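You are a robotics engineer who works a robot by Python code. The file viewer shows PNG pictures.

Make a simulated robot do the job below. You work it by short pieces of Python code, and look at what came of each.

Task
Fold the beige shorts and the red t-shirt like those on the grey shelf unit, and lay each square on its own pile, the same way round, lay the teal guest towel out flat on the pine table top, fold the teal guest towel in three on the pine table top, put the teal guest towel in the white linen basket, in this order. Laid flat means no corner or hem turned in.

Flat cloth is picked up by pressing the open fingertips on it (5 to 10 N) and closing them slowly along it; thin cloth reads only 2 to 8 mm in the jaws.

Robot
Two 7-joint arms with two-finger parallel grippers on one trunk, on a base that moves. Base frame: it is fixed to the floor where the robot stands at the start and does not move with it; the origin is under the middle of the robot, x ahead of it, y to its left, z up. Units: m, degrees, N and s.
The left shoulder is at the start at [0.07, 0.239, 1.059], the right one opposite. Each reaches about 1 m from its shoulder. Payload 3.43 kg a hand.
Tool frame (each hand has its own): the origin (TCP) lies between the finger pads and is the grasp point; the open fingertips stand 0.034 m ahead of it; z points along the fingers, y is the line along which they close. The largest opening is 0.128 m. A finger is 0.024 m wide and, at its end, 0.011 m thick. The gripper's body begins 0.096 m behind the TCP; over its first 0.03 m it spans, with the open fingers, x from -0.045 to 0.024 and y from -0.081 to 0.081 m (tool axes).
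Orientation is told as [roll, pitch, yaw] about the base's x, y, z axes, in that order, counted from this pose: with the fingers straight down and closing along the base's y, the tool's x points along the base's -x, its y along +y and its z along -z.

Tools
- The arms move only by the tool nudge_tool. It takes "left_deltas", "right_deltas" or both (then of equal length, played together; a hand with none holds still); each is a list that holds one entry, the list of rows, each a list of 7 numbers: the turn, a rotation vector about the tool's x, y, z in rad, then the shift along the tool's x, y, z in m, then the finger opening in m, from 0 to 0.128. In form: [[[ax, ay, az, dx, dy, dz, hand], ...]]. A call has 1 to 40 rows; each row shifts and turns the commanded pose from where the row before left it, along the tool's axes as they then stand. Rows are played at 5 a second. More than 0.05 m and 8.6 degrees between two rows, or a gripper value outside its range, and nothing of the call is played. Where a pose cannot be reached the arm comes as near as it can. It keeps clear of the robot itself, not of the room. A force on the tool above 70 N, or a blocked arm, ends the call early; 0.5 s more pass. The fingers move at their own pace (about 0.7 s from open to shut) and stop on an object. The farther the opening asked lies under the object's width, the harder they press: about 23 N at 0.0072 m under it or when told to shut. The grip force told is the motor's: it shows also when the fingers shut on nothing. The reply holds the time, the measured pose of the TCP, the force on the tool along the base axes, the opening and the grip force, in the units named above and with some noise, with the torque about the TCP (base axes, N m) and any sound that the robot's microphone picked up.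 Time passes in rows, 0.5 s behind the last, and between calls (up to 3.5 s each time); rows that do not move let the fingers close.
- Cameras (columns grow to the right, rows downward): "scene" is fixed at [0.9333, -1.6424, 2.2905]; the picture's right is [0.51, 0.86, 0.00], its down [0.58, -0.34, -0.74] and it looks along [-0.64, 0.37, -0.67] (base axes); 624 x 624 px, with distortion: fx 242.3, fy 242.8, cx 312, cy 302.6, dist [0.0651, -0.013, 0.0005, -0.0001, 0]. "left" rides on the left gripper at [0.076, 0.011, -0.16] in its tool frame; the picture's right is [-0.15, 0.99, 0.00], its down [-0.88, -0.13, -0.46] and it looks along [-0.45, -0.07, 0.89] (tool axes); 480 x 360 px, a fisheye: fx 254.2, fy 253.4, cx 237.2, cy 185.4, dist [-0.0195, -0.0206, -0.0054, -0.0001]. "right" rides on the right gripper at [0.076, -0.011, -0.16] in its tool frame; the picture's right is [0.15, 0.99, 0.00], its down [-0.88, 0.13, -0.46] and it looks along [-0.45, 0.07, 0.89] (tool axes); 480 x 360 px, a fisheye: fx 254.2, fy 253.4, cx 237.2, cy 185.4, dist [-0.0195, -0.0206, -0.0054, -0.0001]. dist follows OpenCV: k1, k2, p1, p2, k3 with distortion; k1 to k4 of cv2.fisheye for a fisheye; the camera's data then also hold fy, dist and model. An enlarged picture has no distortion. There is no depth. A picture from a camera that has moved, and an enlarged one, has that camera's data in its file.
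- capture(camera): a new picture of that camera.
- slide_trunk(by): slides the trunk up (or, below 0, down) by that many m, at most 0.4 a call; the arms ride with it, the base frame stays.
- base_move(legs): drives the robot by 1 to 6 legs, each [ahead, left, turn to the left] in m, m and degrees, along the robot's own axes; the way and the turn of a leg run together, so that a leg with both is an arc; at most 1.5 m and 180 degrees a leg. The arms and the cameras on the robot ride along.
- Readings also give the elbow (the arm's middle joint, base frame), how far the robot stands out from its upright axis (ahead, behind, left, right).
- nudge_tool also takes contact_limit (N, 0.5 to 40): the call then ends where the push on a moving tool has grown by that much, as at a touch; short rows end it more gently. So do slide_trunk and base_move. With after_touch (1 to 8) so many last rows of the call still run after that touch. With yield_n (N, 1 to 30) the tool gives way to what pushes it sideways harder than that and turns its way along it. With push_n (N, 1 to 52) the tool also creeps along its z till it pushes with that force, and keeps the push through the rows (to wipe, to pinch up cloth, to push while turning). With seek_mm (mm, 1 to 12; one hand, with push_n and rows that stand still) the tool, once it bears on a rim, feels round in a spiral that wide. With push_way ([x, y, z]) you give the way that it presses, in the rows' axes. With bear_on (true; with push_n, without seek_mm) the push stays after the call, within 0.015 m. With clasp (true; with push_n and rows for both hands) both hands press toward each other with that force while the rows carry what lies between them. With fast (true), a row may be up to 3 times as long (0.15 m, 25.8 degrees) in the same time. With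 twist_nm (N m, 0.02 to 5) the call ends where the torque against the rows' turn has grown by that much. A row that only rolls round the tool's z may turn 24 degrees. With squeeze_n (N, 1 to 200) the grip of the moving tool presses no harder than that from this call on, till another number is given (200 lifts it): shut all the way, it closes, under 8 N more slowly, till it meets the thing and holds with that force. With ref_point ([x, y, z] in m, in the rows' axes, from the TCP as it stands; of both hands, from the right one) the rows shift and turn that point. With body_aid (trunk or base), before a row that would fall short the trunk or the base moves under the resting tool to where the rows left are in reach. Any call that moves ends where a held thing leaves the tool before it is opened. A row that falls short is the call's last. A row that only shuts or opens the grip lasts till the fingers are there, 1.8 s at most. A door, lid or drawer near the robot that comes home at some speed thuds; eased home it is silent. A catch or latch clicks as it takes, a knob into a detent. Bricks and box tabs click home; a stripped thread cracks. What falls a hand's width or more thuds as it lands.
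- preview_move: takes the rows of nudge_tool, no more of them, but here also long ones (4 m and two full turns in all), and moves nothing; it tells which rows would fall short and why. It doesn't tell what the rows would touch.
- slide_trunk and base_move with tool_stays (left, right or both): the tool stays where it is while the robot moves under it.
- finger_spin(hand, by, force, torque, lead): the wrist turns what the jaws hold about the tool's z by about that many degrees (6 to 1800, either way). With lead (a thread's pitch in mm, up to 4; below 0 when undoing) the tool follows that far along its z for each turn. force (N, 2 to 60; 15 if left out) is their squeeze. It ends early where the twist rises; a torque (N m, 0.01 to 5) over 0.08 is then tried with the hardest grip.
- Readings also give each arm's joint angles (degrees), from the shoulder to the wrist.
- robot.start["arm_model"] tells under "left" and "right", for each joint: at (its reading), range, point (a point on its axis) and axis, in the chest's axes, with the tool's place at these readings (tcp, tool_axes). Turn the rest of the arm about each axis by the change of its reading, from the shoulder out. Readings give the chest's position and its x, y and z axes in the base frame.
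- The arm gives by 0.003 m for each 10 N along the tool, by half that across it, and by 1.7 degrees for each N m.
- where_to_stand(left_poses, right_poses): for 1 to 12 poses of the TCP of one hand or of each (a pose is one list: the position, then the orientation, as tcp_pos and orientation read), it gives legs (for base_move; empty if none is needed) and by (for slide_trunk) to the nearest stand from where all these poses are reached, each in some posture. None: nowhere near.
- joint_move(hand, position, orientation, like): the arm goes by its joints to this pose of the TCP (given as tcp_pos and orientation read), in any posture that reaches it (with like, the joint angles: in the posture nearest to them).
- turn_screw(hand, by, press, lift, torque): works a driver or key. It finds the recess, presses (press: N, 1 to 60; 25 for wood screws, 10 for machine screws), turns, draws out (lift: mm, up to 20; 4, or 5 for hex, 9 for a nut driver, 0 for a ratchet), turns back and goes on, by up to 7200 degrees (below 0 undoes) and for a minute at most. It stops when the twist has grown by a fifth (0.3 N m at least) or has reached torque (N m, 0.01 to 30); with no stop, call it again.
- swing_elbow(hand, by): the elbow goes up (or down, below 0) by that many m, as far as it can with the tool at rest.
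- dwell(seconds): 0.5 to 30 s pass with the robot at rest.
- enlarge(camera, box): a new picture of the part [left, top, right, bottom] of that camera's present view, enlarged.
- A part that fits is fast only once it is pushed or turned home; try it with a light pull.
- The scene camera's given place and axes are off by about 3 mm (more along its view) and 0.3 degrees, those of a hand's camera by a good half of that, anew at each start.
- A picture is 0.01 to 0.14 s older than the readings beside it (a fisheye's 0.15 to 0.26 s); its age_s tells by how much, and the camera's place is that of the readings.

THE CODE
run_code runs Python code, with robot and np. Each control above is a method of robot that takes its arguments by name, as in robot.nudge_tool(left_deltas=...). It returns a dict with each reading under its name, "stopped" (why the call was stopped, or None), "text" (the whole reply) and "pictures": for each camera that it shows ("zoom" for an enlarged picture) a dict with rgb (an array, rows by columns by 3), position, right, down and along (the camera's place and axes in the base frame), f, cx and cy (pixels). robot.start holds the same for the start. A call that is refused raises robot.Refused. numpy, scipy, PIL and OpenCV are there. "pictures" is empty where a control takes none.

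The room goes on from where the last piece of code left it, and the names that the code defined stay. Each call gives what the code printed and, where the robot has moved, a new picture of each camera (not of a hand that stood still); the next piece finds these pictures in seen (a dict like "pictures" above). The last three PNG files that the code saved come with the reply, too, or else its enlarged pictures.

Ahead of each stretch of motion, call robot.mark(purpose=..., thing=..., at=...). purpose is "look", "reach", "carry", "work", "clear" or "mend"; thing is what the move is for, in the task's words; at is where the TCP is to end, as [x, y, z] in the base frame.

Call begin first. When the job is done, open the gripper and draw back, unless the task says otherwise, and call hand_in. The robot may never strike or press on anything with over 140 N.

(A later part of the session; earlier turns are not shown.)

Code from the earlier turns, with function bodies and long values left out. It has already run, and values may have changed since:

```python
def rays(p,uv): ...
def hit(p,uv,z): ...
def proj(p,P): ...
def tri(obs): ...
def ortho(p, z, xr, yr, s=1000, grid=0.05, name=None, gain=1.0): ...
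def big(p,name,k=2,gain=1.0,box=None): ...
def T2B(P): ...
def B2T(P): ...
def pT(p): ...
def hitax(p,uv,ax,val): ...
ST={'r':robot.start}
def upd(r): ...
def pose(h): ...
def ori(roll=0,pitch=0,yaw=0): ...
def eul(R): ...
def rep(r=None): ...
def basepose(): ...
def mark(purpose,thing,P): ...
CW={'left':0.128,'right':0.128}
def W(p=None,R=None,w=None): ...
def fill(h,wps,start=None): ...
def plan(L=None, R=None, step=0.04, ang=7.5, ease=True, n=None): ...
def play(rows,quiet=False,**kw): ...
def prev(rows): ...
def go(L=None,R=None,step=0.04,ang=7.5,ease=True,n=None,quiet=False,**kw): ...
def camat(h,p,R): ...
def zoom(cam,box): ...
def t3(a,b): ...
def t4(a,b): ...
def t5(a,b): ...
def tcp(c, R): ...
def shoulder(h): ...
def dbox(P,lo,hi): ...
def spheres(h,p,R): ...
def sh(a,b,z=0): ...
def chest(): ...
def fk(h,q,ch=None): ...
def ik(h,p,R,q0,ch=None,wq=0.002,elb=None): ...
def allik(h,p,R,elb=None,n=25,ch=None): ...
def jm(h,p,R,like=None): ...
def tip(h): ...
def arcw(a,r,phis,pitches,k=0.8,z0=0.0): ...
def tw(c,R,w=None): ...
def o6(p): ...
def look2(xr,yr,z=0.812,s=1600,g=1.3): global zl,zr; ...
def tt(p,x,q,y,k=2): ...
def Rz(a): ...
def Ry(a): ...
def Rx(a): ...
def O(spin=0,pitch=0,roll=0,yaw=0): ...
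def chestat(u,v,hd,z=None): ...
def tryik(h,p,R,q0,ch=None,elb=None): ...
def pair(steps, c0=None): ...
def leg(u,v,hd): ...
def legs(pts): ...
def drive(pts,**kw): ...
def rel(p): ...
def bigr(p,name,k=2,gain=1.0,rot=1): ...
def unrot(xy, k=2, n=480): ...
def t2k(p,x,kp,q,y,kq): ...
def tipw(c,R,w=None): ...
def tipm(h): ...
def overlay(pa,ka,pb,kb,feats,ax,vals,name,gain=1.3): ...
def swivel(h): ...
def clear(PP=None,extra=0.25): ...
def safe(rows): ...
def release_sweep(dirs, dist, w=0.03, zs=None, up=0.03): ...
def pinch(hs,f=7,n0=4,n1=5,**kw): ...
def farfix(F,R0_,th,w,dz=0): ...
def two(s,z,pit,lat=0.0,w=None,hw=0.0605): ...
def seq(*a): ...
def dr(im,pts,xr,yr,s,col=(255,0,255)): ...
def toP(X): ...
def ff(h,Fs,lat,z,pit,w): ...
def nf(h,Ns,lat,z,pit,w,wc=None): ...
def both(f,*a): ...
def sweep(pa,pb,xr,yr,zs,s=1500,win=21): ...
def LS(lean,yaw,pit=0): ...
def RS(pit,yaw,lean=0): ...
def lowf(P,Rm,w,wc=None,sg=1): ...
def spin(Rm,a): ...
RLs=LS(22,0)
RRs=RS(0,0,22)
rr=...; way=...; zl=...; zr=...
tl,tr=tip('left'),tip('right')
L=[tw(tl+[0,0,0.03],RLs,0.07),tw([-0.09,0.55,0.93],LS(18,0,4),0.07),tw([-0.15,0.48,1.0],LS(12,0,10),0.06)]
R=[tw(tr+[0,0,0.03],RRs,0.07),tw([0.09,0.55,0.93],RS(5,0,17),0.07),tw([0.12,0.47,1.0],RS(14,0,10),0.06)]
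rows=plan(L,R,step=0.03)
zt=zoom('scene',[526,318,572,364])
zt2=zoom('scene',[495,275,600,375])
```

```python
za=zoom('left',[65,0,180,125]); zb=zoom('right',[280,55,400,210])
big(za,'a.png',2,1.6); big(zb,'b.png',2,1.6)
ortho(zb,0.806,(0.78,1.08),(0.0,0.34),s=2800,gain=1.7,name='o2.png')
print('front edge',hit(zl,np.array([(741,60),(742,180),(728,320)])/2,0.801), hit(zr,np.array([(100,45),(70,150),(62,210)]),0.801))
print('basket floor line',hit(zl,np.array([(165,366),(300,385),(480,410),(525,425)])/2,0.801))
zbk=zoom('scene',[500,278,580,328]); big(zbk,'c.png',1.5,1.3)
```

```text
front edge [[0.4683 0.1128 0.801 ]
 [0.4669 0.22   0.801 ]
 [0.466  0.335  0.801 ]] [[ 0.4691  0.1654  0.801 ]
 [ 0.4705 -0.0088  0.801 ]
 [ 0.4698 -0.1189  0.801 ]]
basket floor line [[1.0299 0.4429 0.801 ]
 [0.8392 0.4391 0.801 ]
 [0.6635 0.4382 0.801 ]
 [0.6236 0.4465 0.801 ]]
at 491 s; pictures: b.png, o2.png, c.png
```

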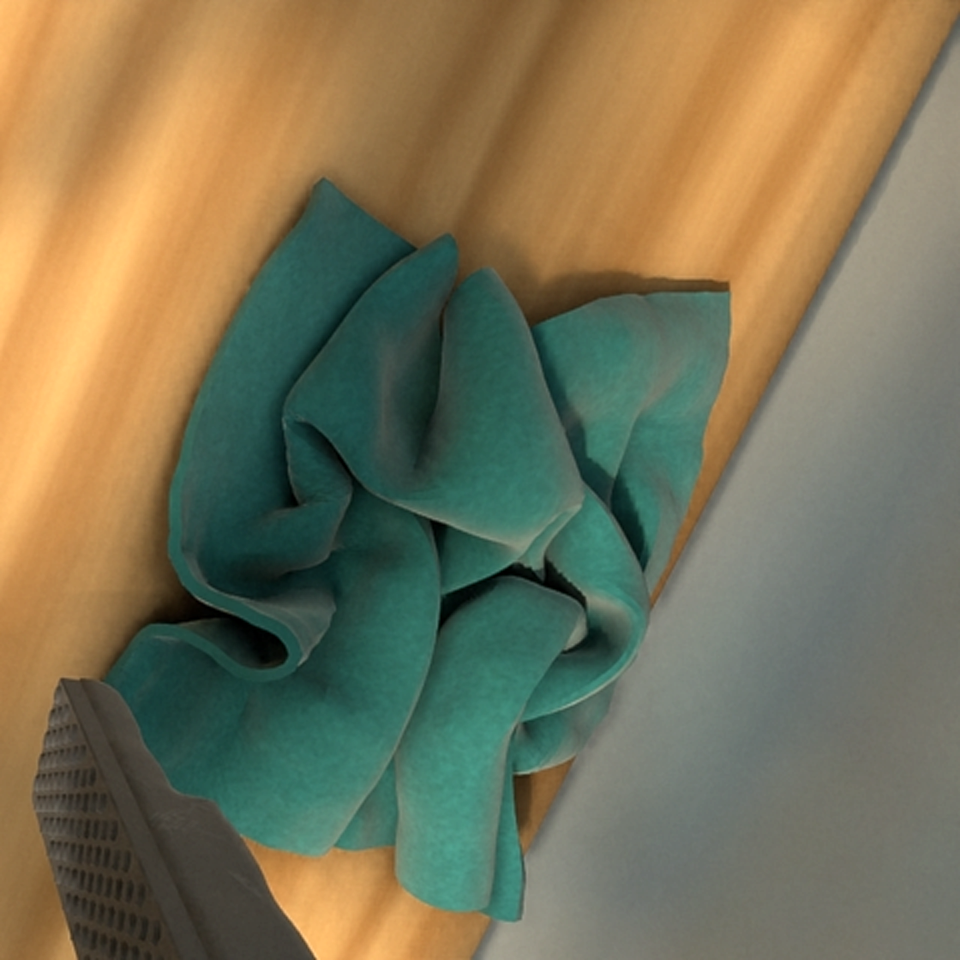

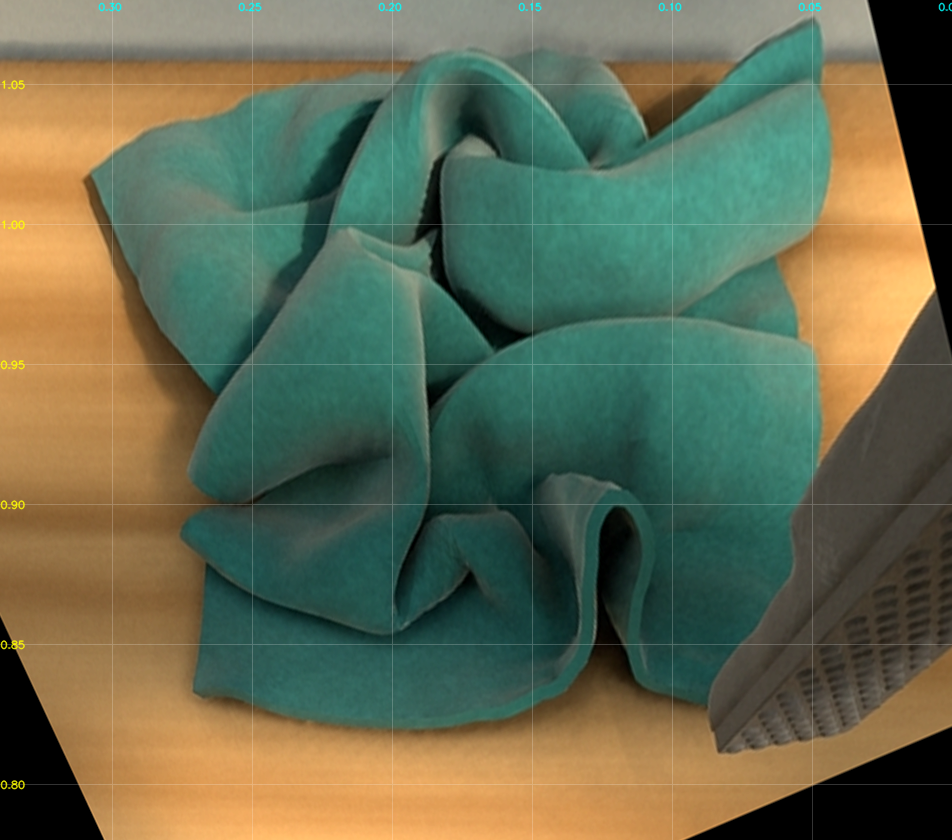

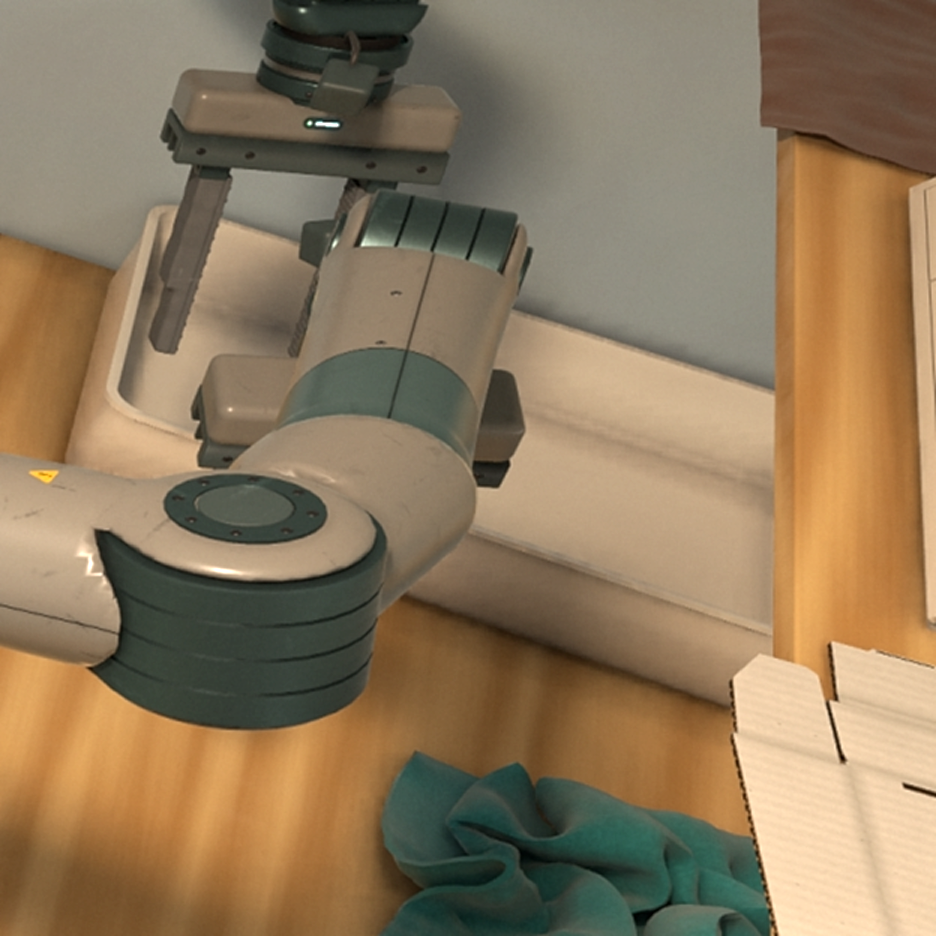

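```python
def TL(pit,lean=15,yaw=0): return Rz(yaw)@Ry(-pit)@O(180,-lean,0,-90)
def TR(pit,lean=15,yaw=0): return Rz(yaw)@Ry(-pit)@O(-180,-lean,0,90)
L=[tw([0.73,0.29,0.915],TL(14),0.04),tw([0.83,0.264,0.845],TL(10),0.032)]
R=[tw([0.75,0.075,0.915],TR(14),0.04),tw([0.83,0.078,0.845],TR(10),0.032)]
rows=plan(L,R,step=0.03)
if safe(rows):
    mark('reach','teal guest towel',[0.833,0.264,0.838]); play(rows)
    look2((0.76,0.96),(0.02,0.32),z=0.806,s=3000,g=1.7)
```

```text
clear left wallshelf -0.003 back 0.161 side 0.293 table 0.137  wrist dist 0.44..0.60
 clear right wallshelf -0.006 back 0.161 side 0.585 table 0.137  wrist dist 0.52..0.64
10 rows: every row is in reach
NOT PLAYED
at 491 s; pictures: scene
```

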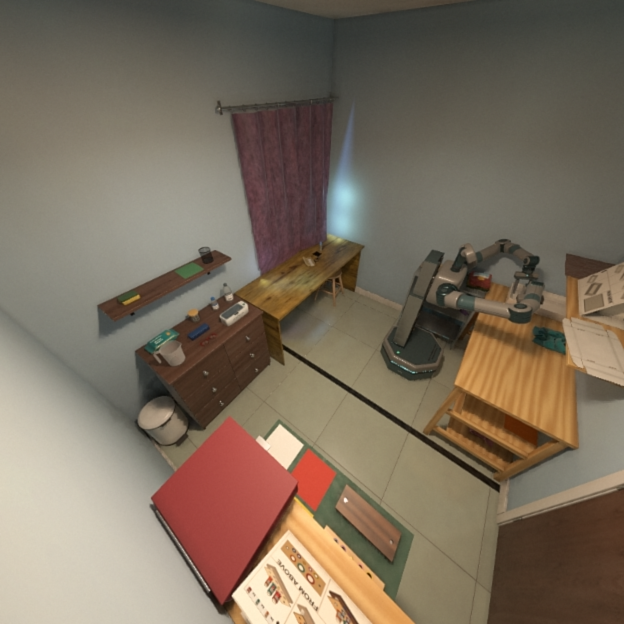

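```python
mark('reach','teal guest towel',[0.833,0.264,0.838])
r=upd(robot.slide_trunk(by=-0.07)); rep(r)
L=[tw([0.73,0.29,0.885],TL(18,22),0.04),tw([0.828,0.265,0.835],TL(12,30),0.032)]
R=[tw([0.75,0.075,0.885],TR(18,22),0.04),tw([0.828,0.077,0.835],TR(12,30),0.032)]
rows=plan(L,R,step=0.03)
if safe(rows):
    play(rows)
    look2((0.76,0.96),(0.02,0.32),z=0.806,s=3000,g=1.7)
```

```text
t 492.5 stopped: None
  left P [0.6285 0.3272 0.9654] rpy [-10.   12.2 100. ] F [0.9 0.4 0. ] w 0.0597 gf 0.2 elb [0.39 0.64 1.13] q [116.1, 61.4, -94.9, 122.1, -75.7, 83.9, -17.7]
  right P [0.6705 0.0706 0.9664] rpy [ 14.1   9.6 -75.5] F [ 0.9 -0.4  0.6] w 0.0615 gf 0.0 elb [ 0.57 -0.32  1.19] q [111.8, 20.6, -92.2, 107.0, -79.8, 76.0, -15.7]
 clear left wallshelf 0.033 back 0.165 side 0.272 table 0.110  wrist dist 0.44..0.61
 clear right wallshelf 0.030 back 0.165 side 0.592 table 0.110  wrist dist 0.52..0.61
9 rows: every row is in reach
  >> left joints allow a turn about the tool's z of: [110.0, -260.0] | right joints allow a turn about the tool's z of: [250.0, -140.0]
t 495.8 stopped: None
  left P [0.8213 0.2724 0.8685] rpy [-13.7  29.2  83.3] F [1.4 1.2 0.2] w 0.0317 gf 0.1 elb [0.49 0.58 1.06] q [94.3, 47.4, -91.0, 86.7, -69.9, 65.1, -57.7]
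  right P [0.8208 0.0713 0.8686] rpy [ 13.8  29.3 -83.3] F [-0.3 -0.6  1.8] w 0.0315 gf 0.0 elb [ 0.59 -0.33  1.06] q [93.5, 22.9, -89.8, 85.4, -82.8, 59.8, -31.3]
at 496 s; pictures: scene, right, left, o1.png, o2.png
```

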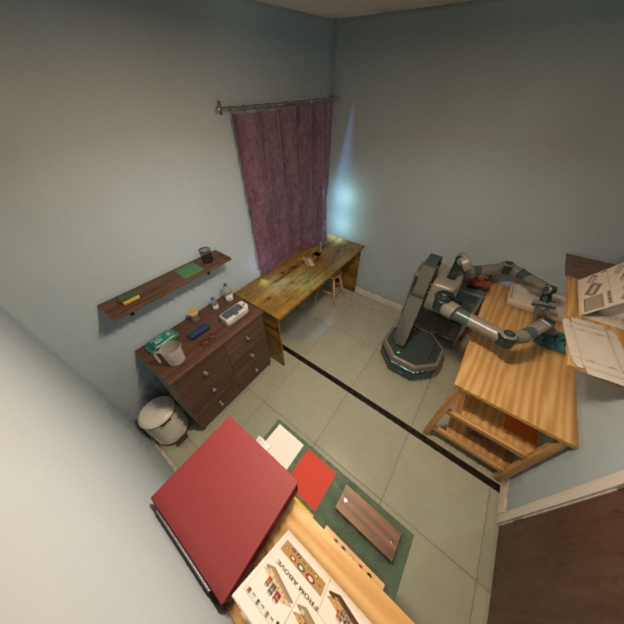

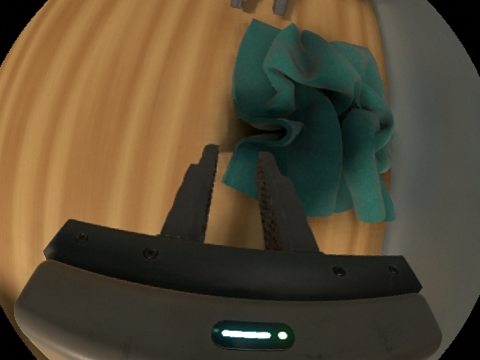

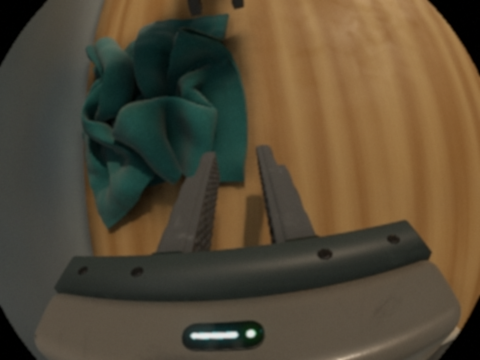

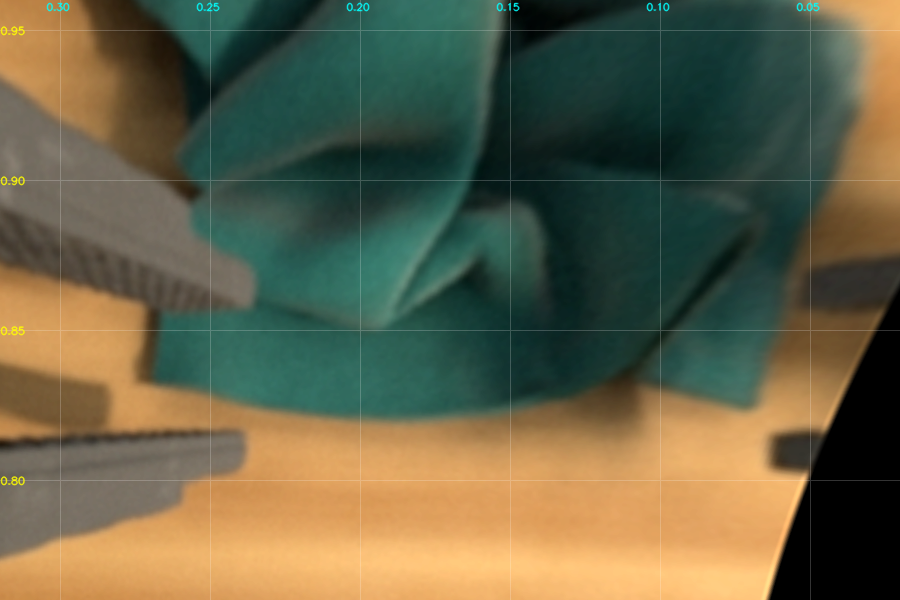

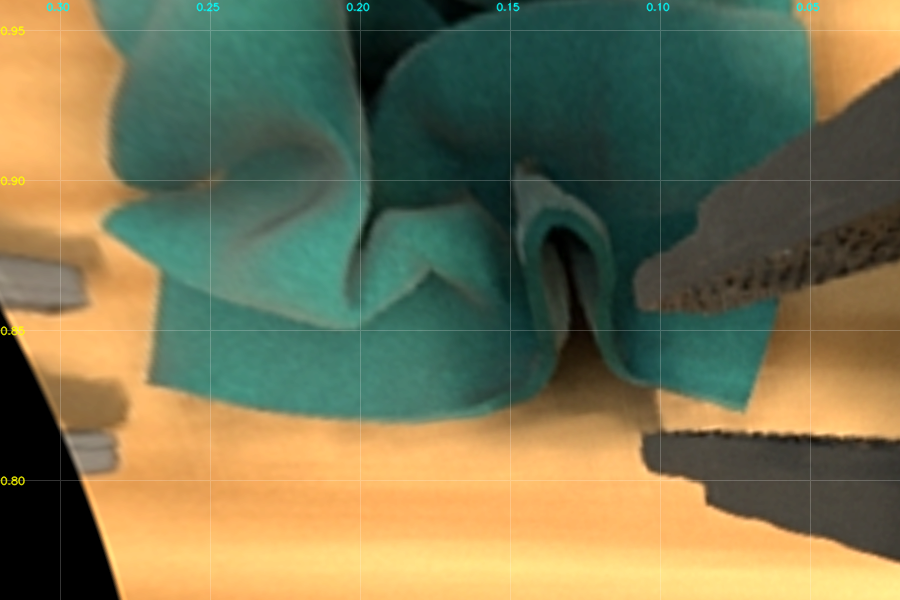

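```python
L=[tw([0.835,0.256,0.8055],TL(9,30),0.028)]; R=[tw([0.835,0.083,0.8055],TR(8,30),0.034)]
rows=plan(L,R,step=0.012)
if safe(rows):
    play(rows,quiet=True); pinch(['left','right'],f=6,n0=3,n1=3); print(tip('left'),tip('right'))
    za=zoom('left',[150,60,310,220]); zb=zoom('right',[160,60,320,220]); big(za,'a.png',1.6,1.7); big(zb,'b.png',1.6,1.7)
```

```text
clear left wallshelf 0.048 back 0.151 side 0.272 table 0.084  wrist dist 0.61..0.62
 clear right wallshelf 0.049 back 0.149 side 0.636 table 0.086  wrist dist 0.61..0.64
4 rows: every row is in reach
  >> left joints allow a turn about the tool's z of: [110.0, -260.0] | right joints allow a turn about the tool's z of: [250.0, -130.0]
  >> left joints allow a turn about the tool's z of: [110.0, -260.0] | right joints allow a turn about the tool's z of: [250.0, -130.0]
t 509.1 stopped: None
  left P [0.8303 0.2636 0.8372] rpy [-10.8  29.9  84.6] F [0.4 1.1 6.9] w 0.0073 gf 3.8 elb [0.51 0.56 1.04] q [92.2, 44.7, -92.5, 82.5, -68.0, 64.4, -60.0]
  right P [0.83   0.0763 0.8378] rpy [  9.1  29.8 -85.4] F [-0.2 -0.9  5.6] w 0.0047 gf 3.5 elb [ 0.6  -0.31  1.04] q [91.3, 20.4, -90.7, 79.1, -78.5, 60.5, -36.0]
[0.8361 0.2568 0.8023] [0.8348 0.0829 0.8027]
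at 509 s; pictures: scene, right, left, a.png, b.png
```

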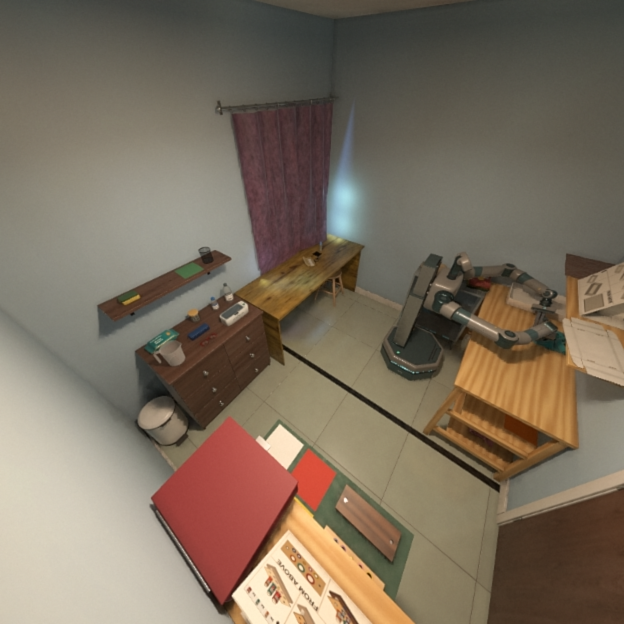

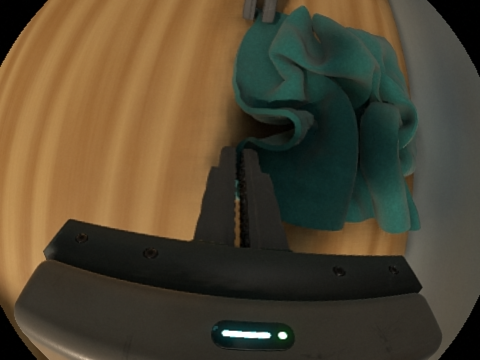

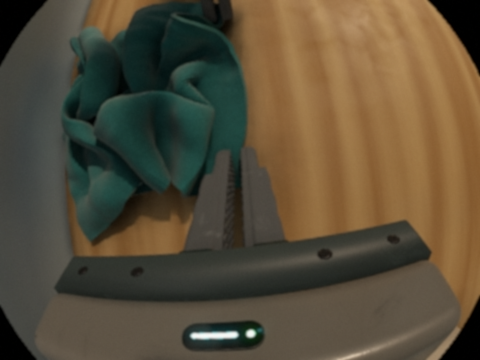

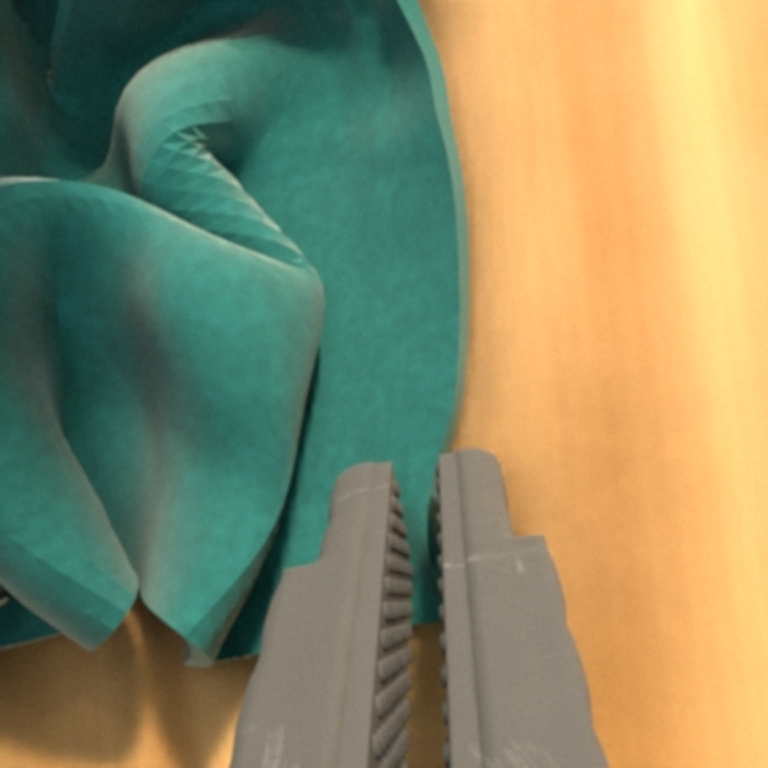

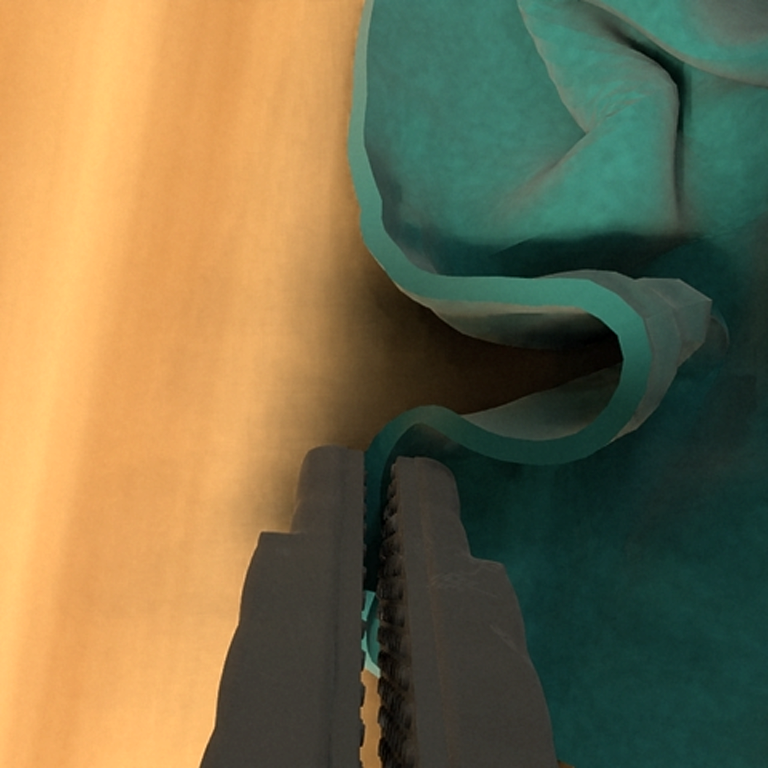

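```python
L=[tw([0.825,0.256,0.825],TL(9,30),0.0),tw([0.76,0.258,0.875],TL(12,28),0.0),tw([0.68,0.255,0.92],TL(12,24),0.0)]
R=[tw([0.825,0.080,0.825],TR(8,30),0.0),tw([0.76,0.055,0.875],TR(12,28),0.0),tw([0.68,0.025,0.92],TR(12,24),0.0)]
rows=plan(L,R,step=0.02)
if safe(rows):
    mark('work','teal guest towel',[0.675,0.26,0.955]); play(rows)
    zl=pT(robot.capture(camera='left')['pictures']['left']); zr=pT(robot.capture(camera='right')['pictures']['right'])
    big(zl,'a.png',2,1.5); big(zr,'b.png',2,1.5); z=zoom('scene',[495,295,575,375]); big(z,'c.png',1.4,1.4)
```

```text
clear left wallshelf 0.024 back 0.151 side 0.279 table 0.080  wrist dist 0.47..0.62
 clear right wallshelf 0.024 back 0.148 side 0.636 table 0.083  wrist dist 0.48..0.64
12 rows: every row is in reach
  >> left joints allow a turn about the tool's z of: [140.0, -210.0] | right joints allow a turn about the tool's z of: [220.0, -160.0]
t 512.0 stopped: None
  left P [0.6736 0.2568 0.9529] rpy [-12.5  23.2  84.8] F [ 1.4  0.8 -0.1] w 0.0025 gf 23.3 elb [0.43 0.62 1.11] q [107.6, 56.4, -91.4, 115.4, -72.7, 71.7, -33.5]
  right P [0.6728 0.0213 0.9531] rpy [ 13.2  23.5 -84.5] F [ 0.9 -0.   1.3] w 0.0027 gf 23.3 elb [ 0.55 -0.4   1.14] q [106.6, 33.3, -89.9, 114.5, -82.0, 66.9, -9.3]
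at 512 s; pictures: scene, right, left, a.png, b.png, c.png
```

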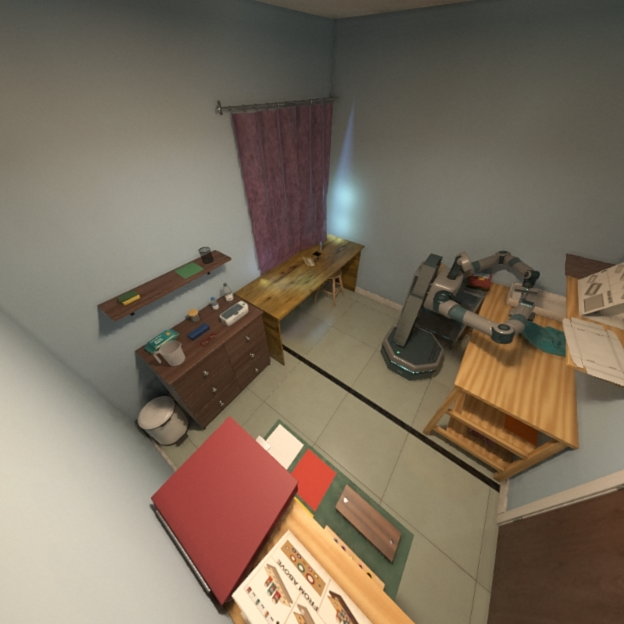

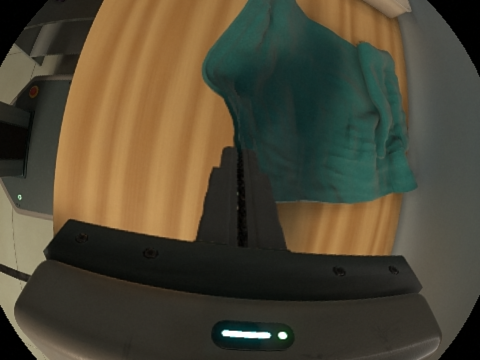

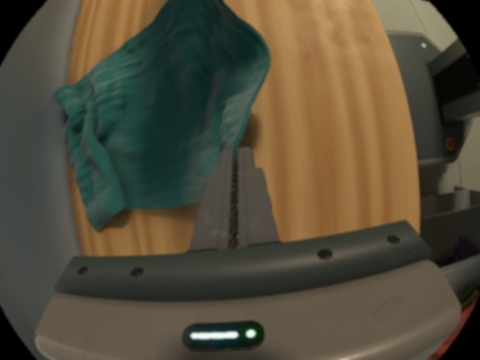

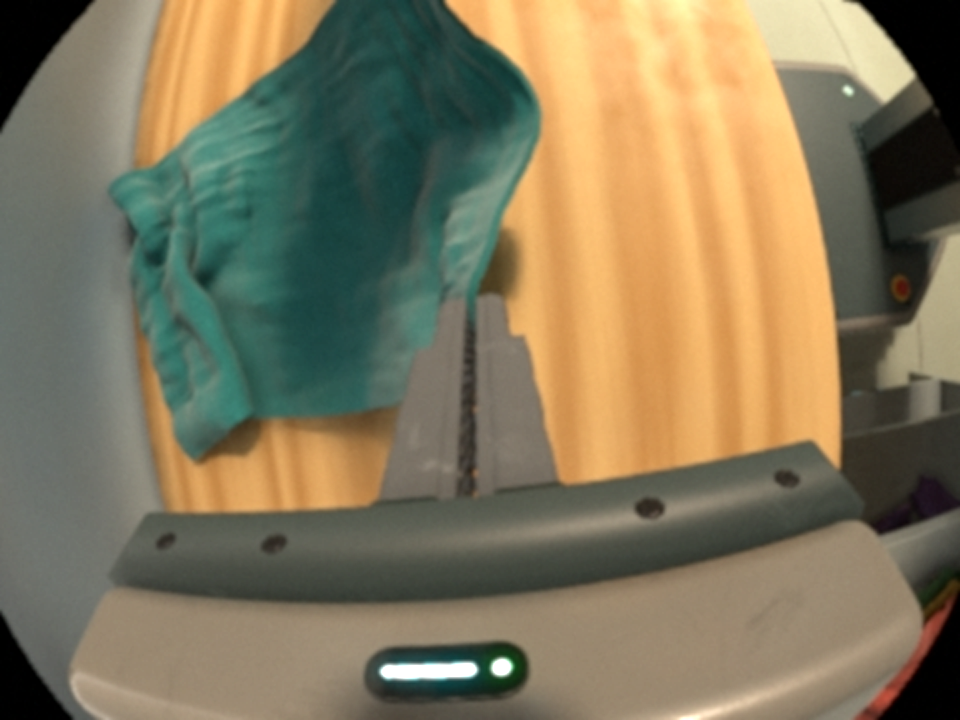

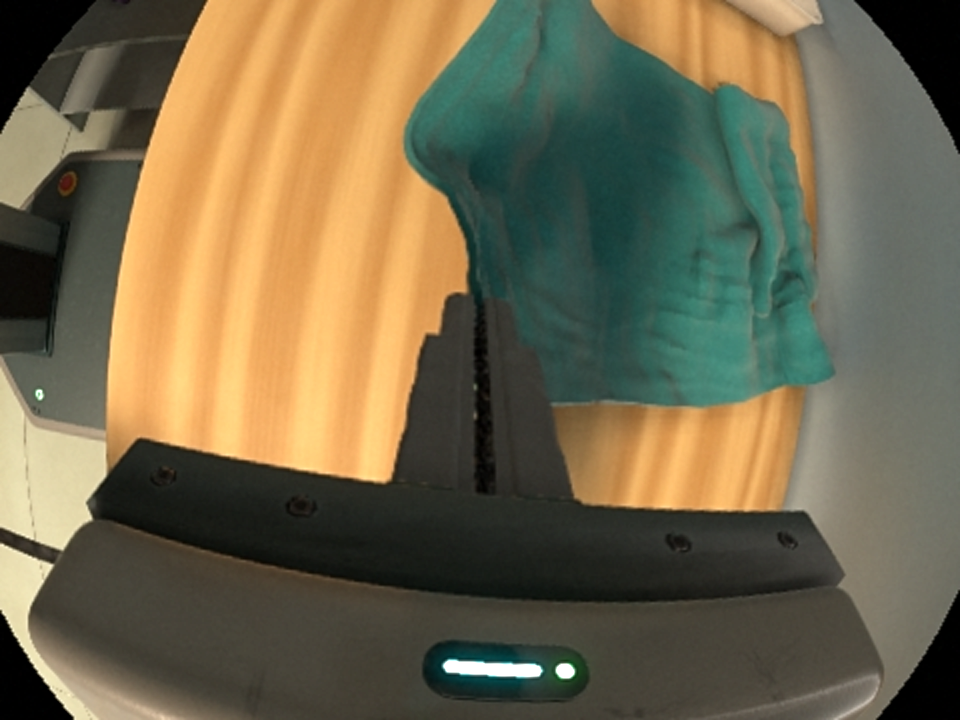

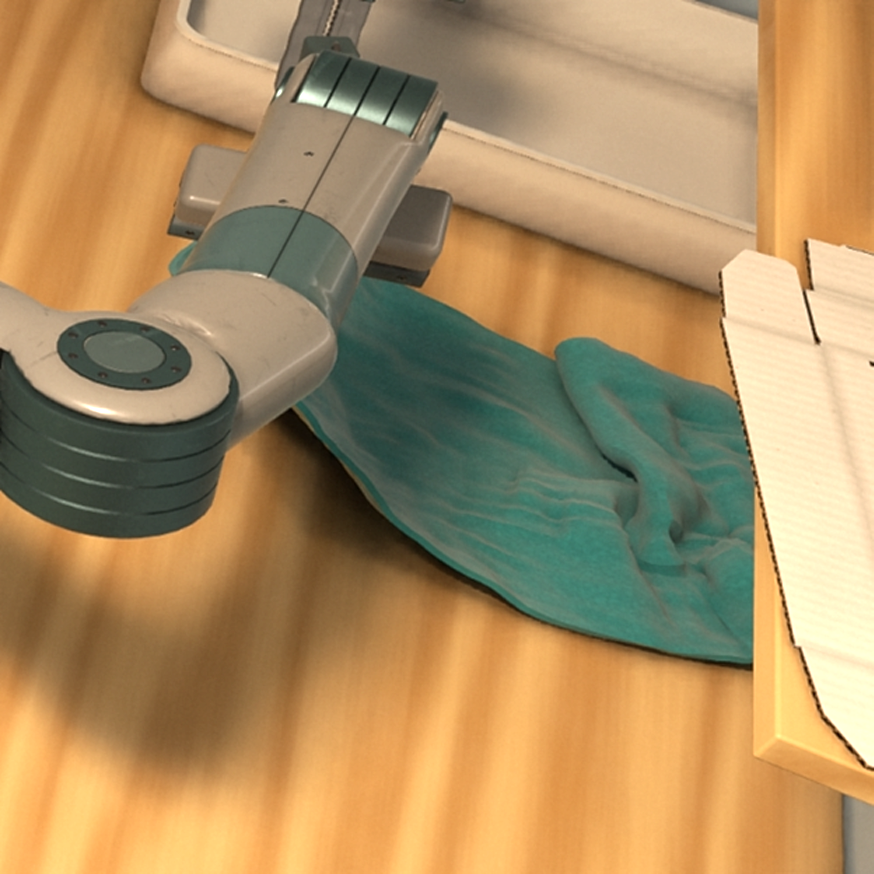

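```python
L=[tw([0.60,0.262,0.90],TL(8,24),0.0),tw([0.535,0.266,0.865],TL(3,24),0.0)]
R=[tw([0.60,0.015,0.90],TR(8,24),0.0),tw([0.535,0.012,0.865],TR(3,24),0.0)]
rows=plan(L,R,step=0.02)
if safe(rows):
    mark('work','teal guest towel',[0.50,0.27,0.845]); play(rows)
    zl=pT(robot.capture(camera='left')['pictures']['left']); zr=pT(robot.capture(camera='right')['pictures']['right'])
    big(zl,'a.png',2,1.5); big(zr,'b.png',2,1.5); z=zoom('scene',[495,295,575,375]); big(z,'c.png',1.4,1.4)
```

```text
clear left wallshelf 0.073 back 0.312 side 0.297 table 0.158  wrist dist 0.36..0.47
 clear right wallshelf 0.076 back 0.314 side 0.673 table 0.158  wrist dist 0.37..0.48
9 rows: every row is in reach
  >> left joints allow a turn about the tool's z of: [150.0, -200.0] | right joints allow a turn about the tool's z of: [160.0, -180.0]
t 514.4 stopped: None
  left P [0.5332 0.2681 0.9012] rpy [-3.6 23.9 88.7] F [1.3 0.4 0.6] w 0.0025 gf 23.0 elb [0.37 0.66 1.09] q [107.3, 67.2, -93.9, 136.1, -70.9, 70.1, -22.7]
  right P [0.533  0.0091 0.9012] rpy [  3.3  23.9 -88.8] F [ 0.3 -0.3  1.9] w 0.0027 gf 23.5 elb [ 0.54 -0.43  1.13] q [105.3, 36.6, -91.4, 135.2, -83.0, 63.6, 9.7]
at 514 s; pictures: scene, right, left, a.png, b.png, c.png
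```

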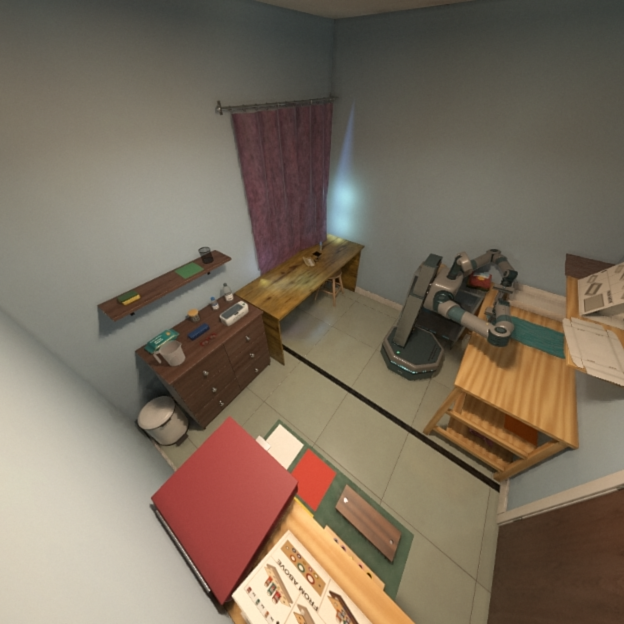

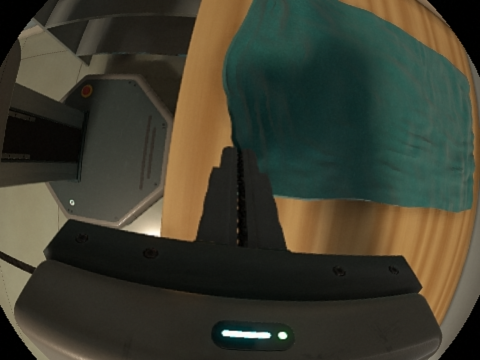

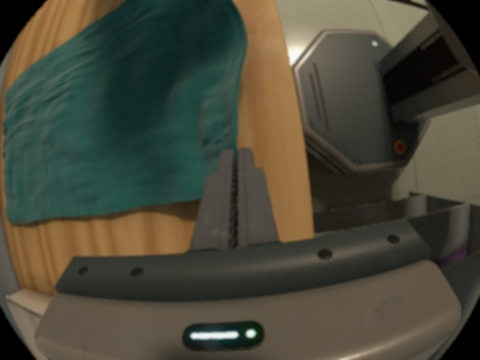

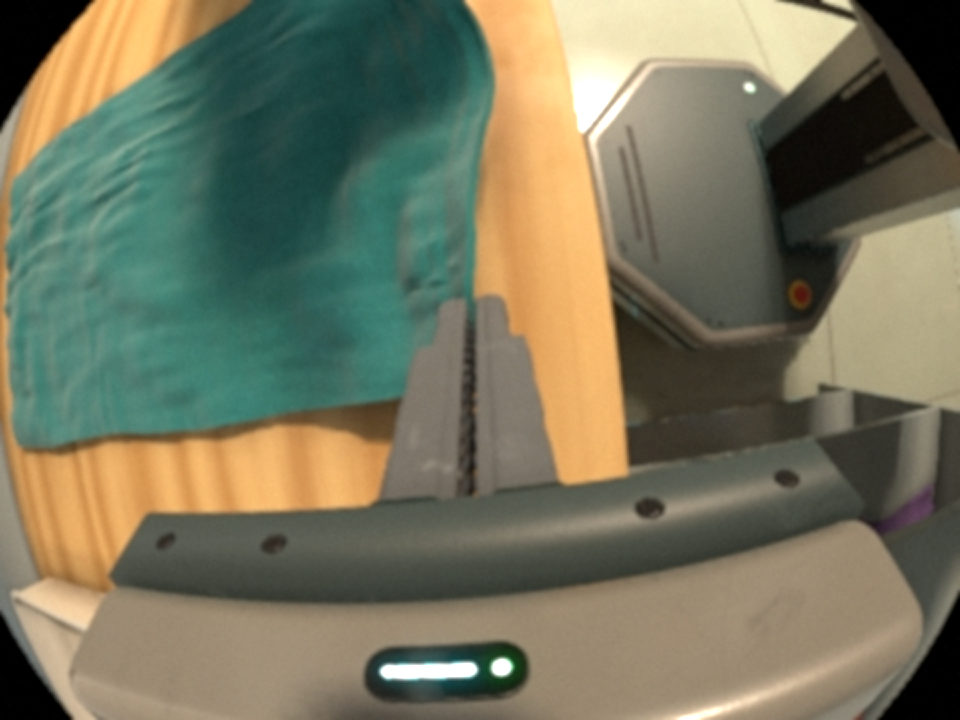

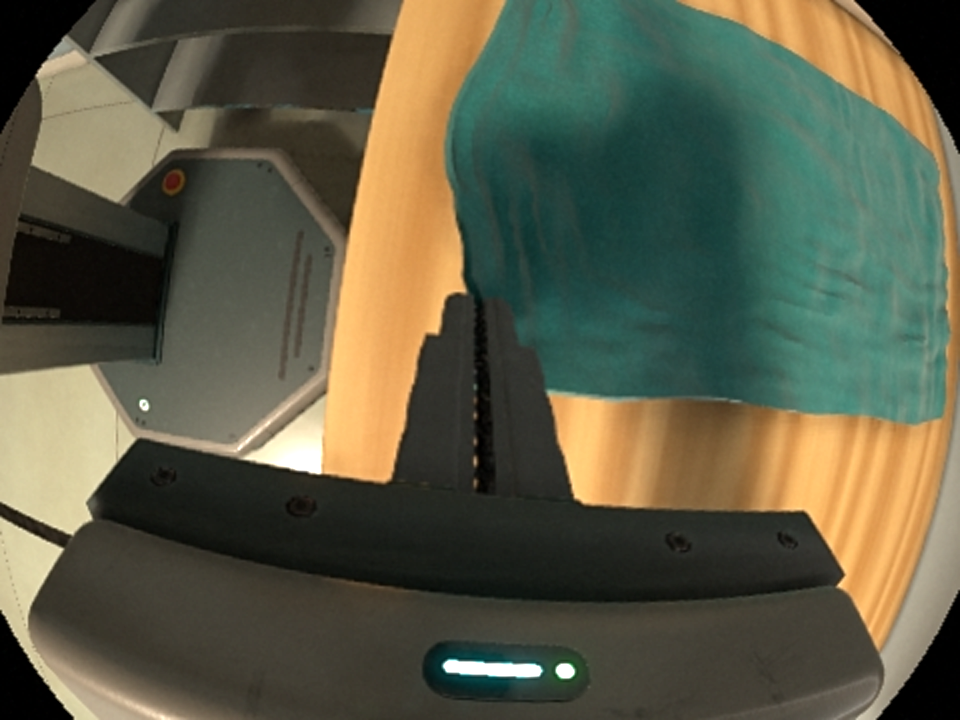

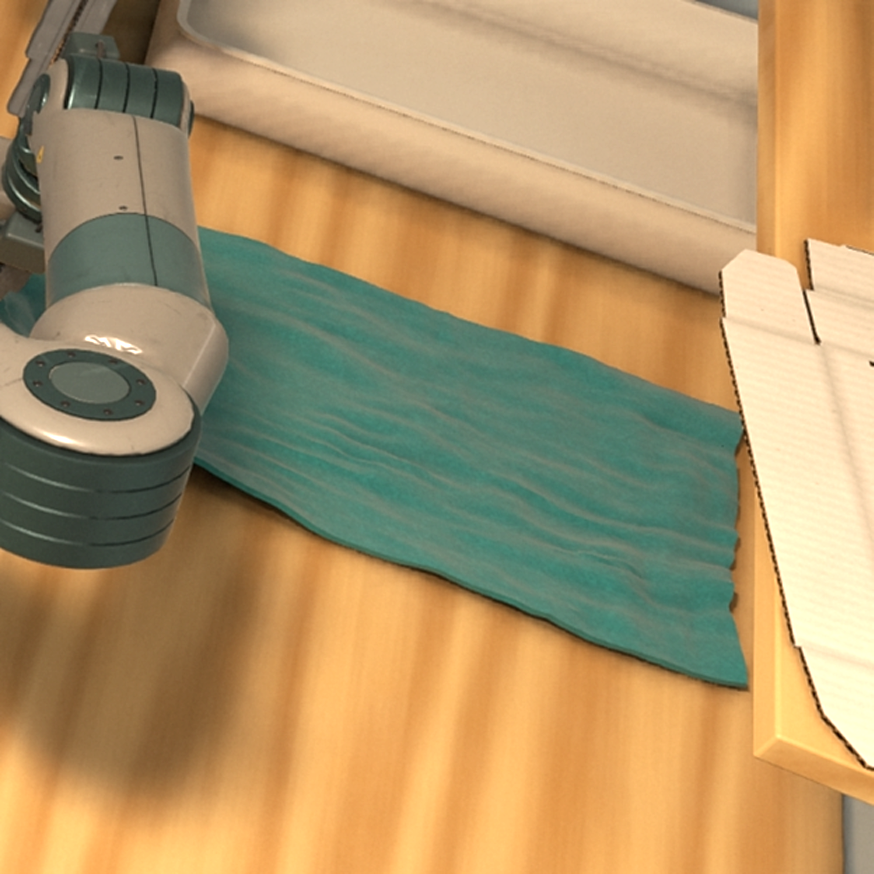

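```python
za=zoom('left',[0,60,90,240]); zb=zoom('right',[400,60,479,230])
ortho(za,0.805,(0.70,1.08),(-0.05,0.35),s=2200,gain=1.6,name='o1.png'); ortho(zb,0.805,(0.70,1.08),(-0.05,0.35),s=2200,gain=1.6,name='o2.png')
ortho(z,0.805,(0.60,1.08),(-0.05,0.40),s=1900,gain=1.5,name='c.png');
```

```text
at 514 s; pictures: o1.png, o2.png, c.png
```

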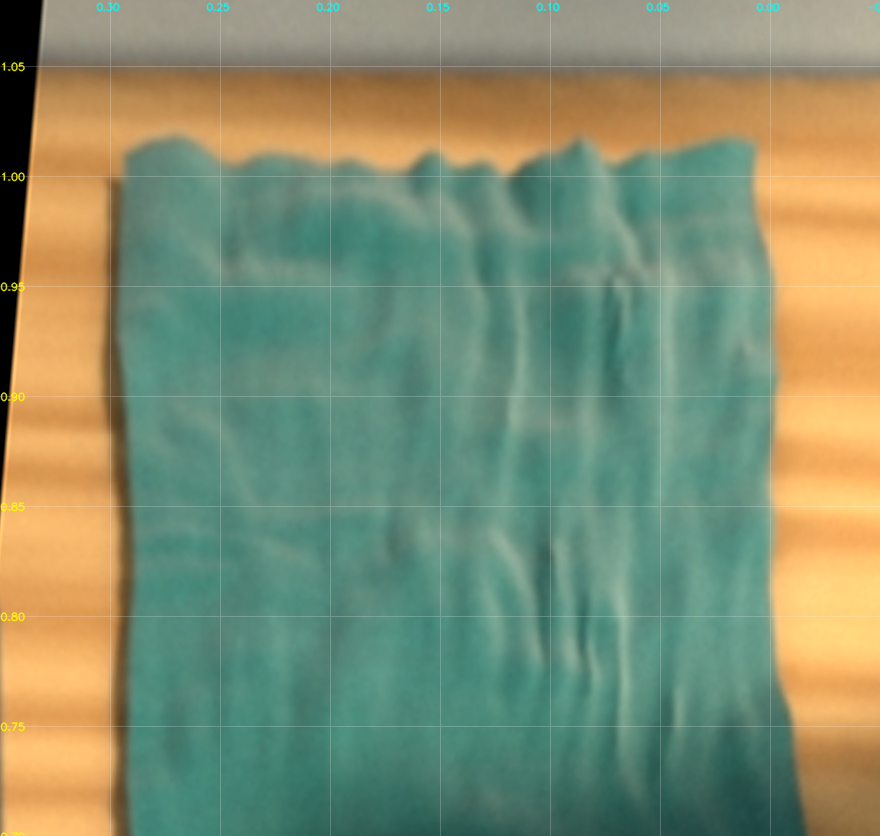

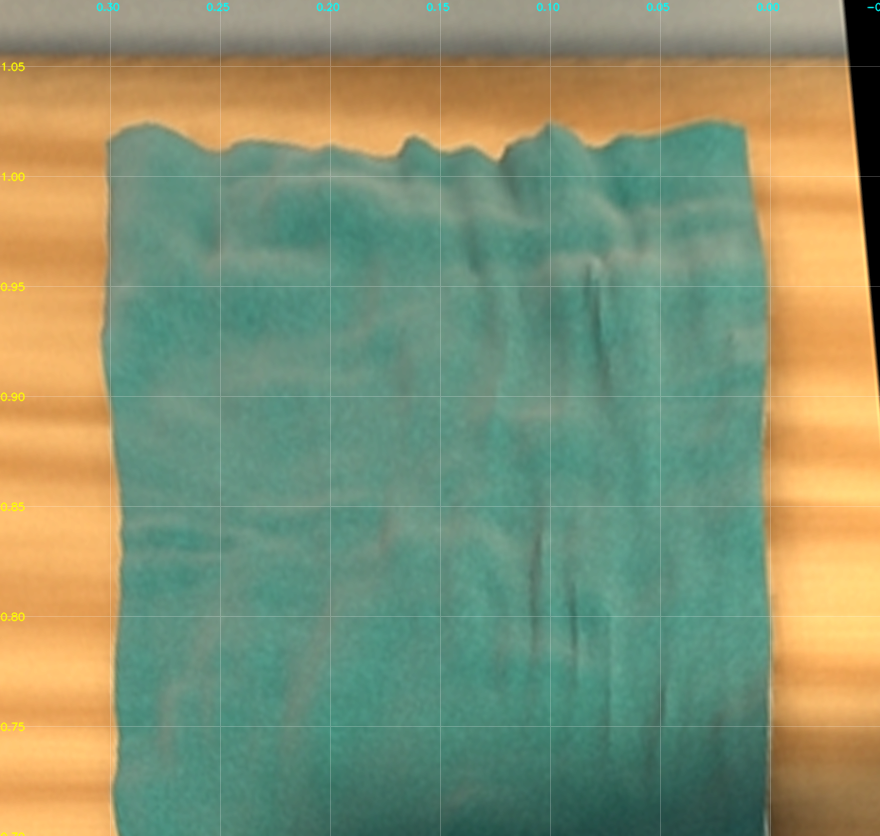

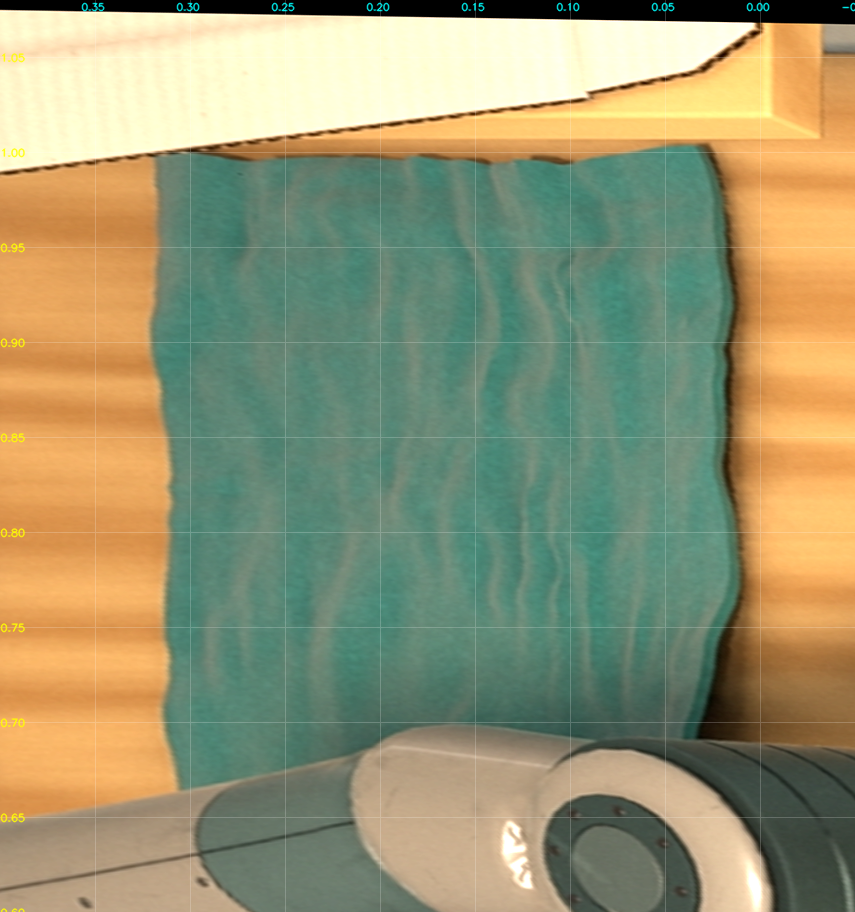

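```python
L=[tw([0.521,0.278,0.835],TL(3,24),0.0),tw([0.516,0.283,0.809],TL(3,24),0.0)]
R=[tw([0.521,0.014,0.835],TR(3,24),0.0),tw([0.516,0.015,0.809],TR(3,24),0.0)]
rows=plan(L,R,step=0.014)
if safe(rows):
    play(rows); CW['left']=CW['right']=0.003
    L=[tw([0.510,0.283,0.809],TL(2,24),0.018),tw([0.502,0.283,0.812],TL(0,24),0.04),tw([0.505,0.285,0.845],TL(0,24),0.042),tw([0.56,0.29,0.93],TL(14,20),0.04)]
    R=[tw([0.510,0.015,0.809],TR(2,24),0.018),tw([0.502,0.015,0.812],TR(0,24),0.04),tw([0.505,0.013,0.845],TR(0,24),0.042),tw([0.56,0.008,0.93],TR(14,20),0.04)]
    rows=plan(L,R,step=0.02)
    if safe(rows):
        mark('clear','teal guest towel',[0.55,0.29,0.965]); play(rows)
        look2((0.44,1.08),(-0.08,0.38),z=0.805,s=1500,g=1.6); z=zoom('scene',[485,295,575,375]); big(z,'c.png',1.4,1.4)
```

```text
clear left wallshelf 0.191 back 0.438 side 0.280 table 0.102  wrist dist 0.34..0.36
 clear right wallshelf 0.190 back 0.438 side 0.682 table 0.102  wrist dist 0.34..0.37
6 rows: every row is in reach
  >> left joints allow a turn about the tool's z of: [140.0, -200.0] | right joints allow a turn about the tool's z of: [150.0, -190.0]
t 516.1 stopped: None
  left P [0.514  0.286  0.8455] rpy [-3.3 24.4 88.7] F [ 2.  -0.3  4.1] w 0.0025 gf 22.5 elb [0.34 0.68 1.06] q [100.8, 72.3, -96.8, 139.7, -77.9, 66.2, -25.3]
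  right P [0.5139 0.0123 0.8446] rpy [  3.2  24.  -88.8] F [-0.4  0.6  1.9] w 0.0027 gf 23.0 elb [ 0.55 -0.42  1.1 ] q [100.1, 35.4, -95.9, 139.5, -94.3, 61.2, 16.2]
 clear left wallshelf 0.178 back 0.441 side 0.278 table 0.102  wrist dist 0.34..0.36
 clear right wallshelf 0.178 back 0.441 side 0.674 table 0.102  wrist dist 0.34..0.37
9 rows: every row is in reach
  >> left joints allow a turn about the tool's z of: [150.0, -200.0] | right joints allow a turn about the tool's z of: [160.0, -180.0]
t 518.8 stopped: None
  left P [0.5516 0.2899 0.9639] rpy [-14.6  19.1  84.9] F [ 0.8  0.4 -0.4] w 0.0418 gf 0.0 elb [0.35 0.67 1.11] q [113.6, 68.1, -88.2, 135.7, -72.1, 76.6, -23.0]
  right P [0.5511 0.0082 0.9653] rpy [ 15.1  19.2 -84.6] F [ 0.6 -0.5  1. ] w 0.0407 gf 0.0 elb [ 0.52 -0.41  1.19] q [114.7, 34.2, -89.1, 134.6, -83.0, 69.2, 11.1]
at 519 s; pictures: scene, right, left, o1.png, o2.png, c.png
```

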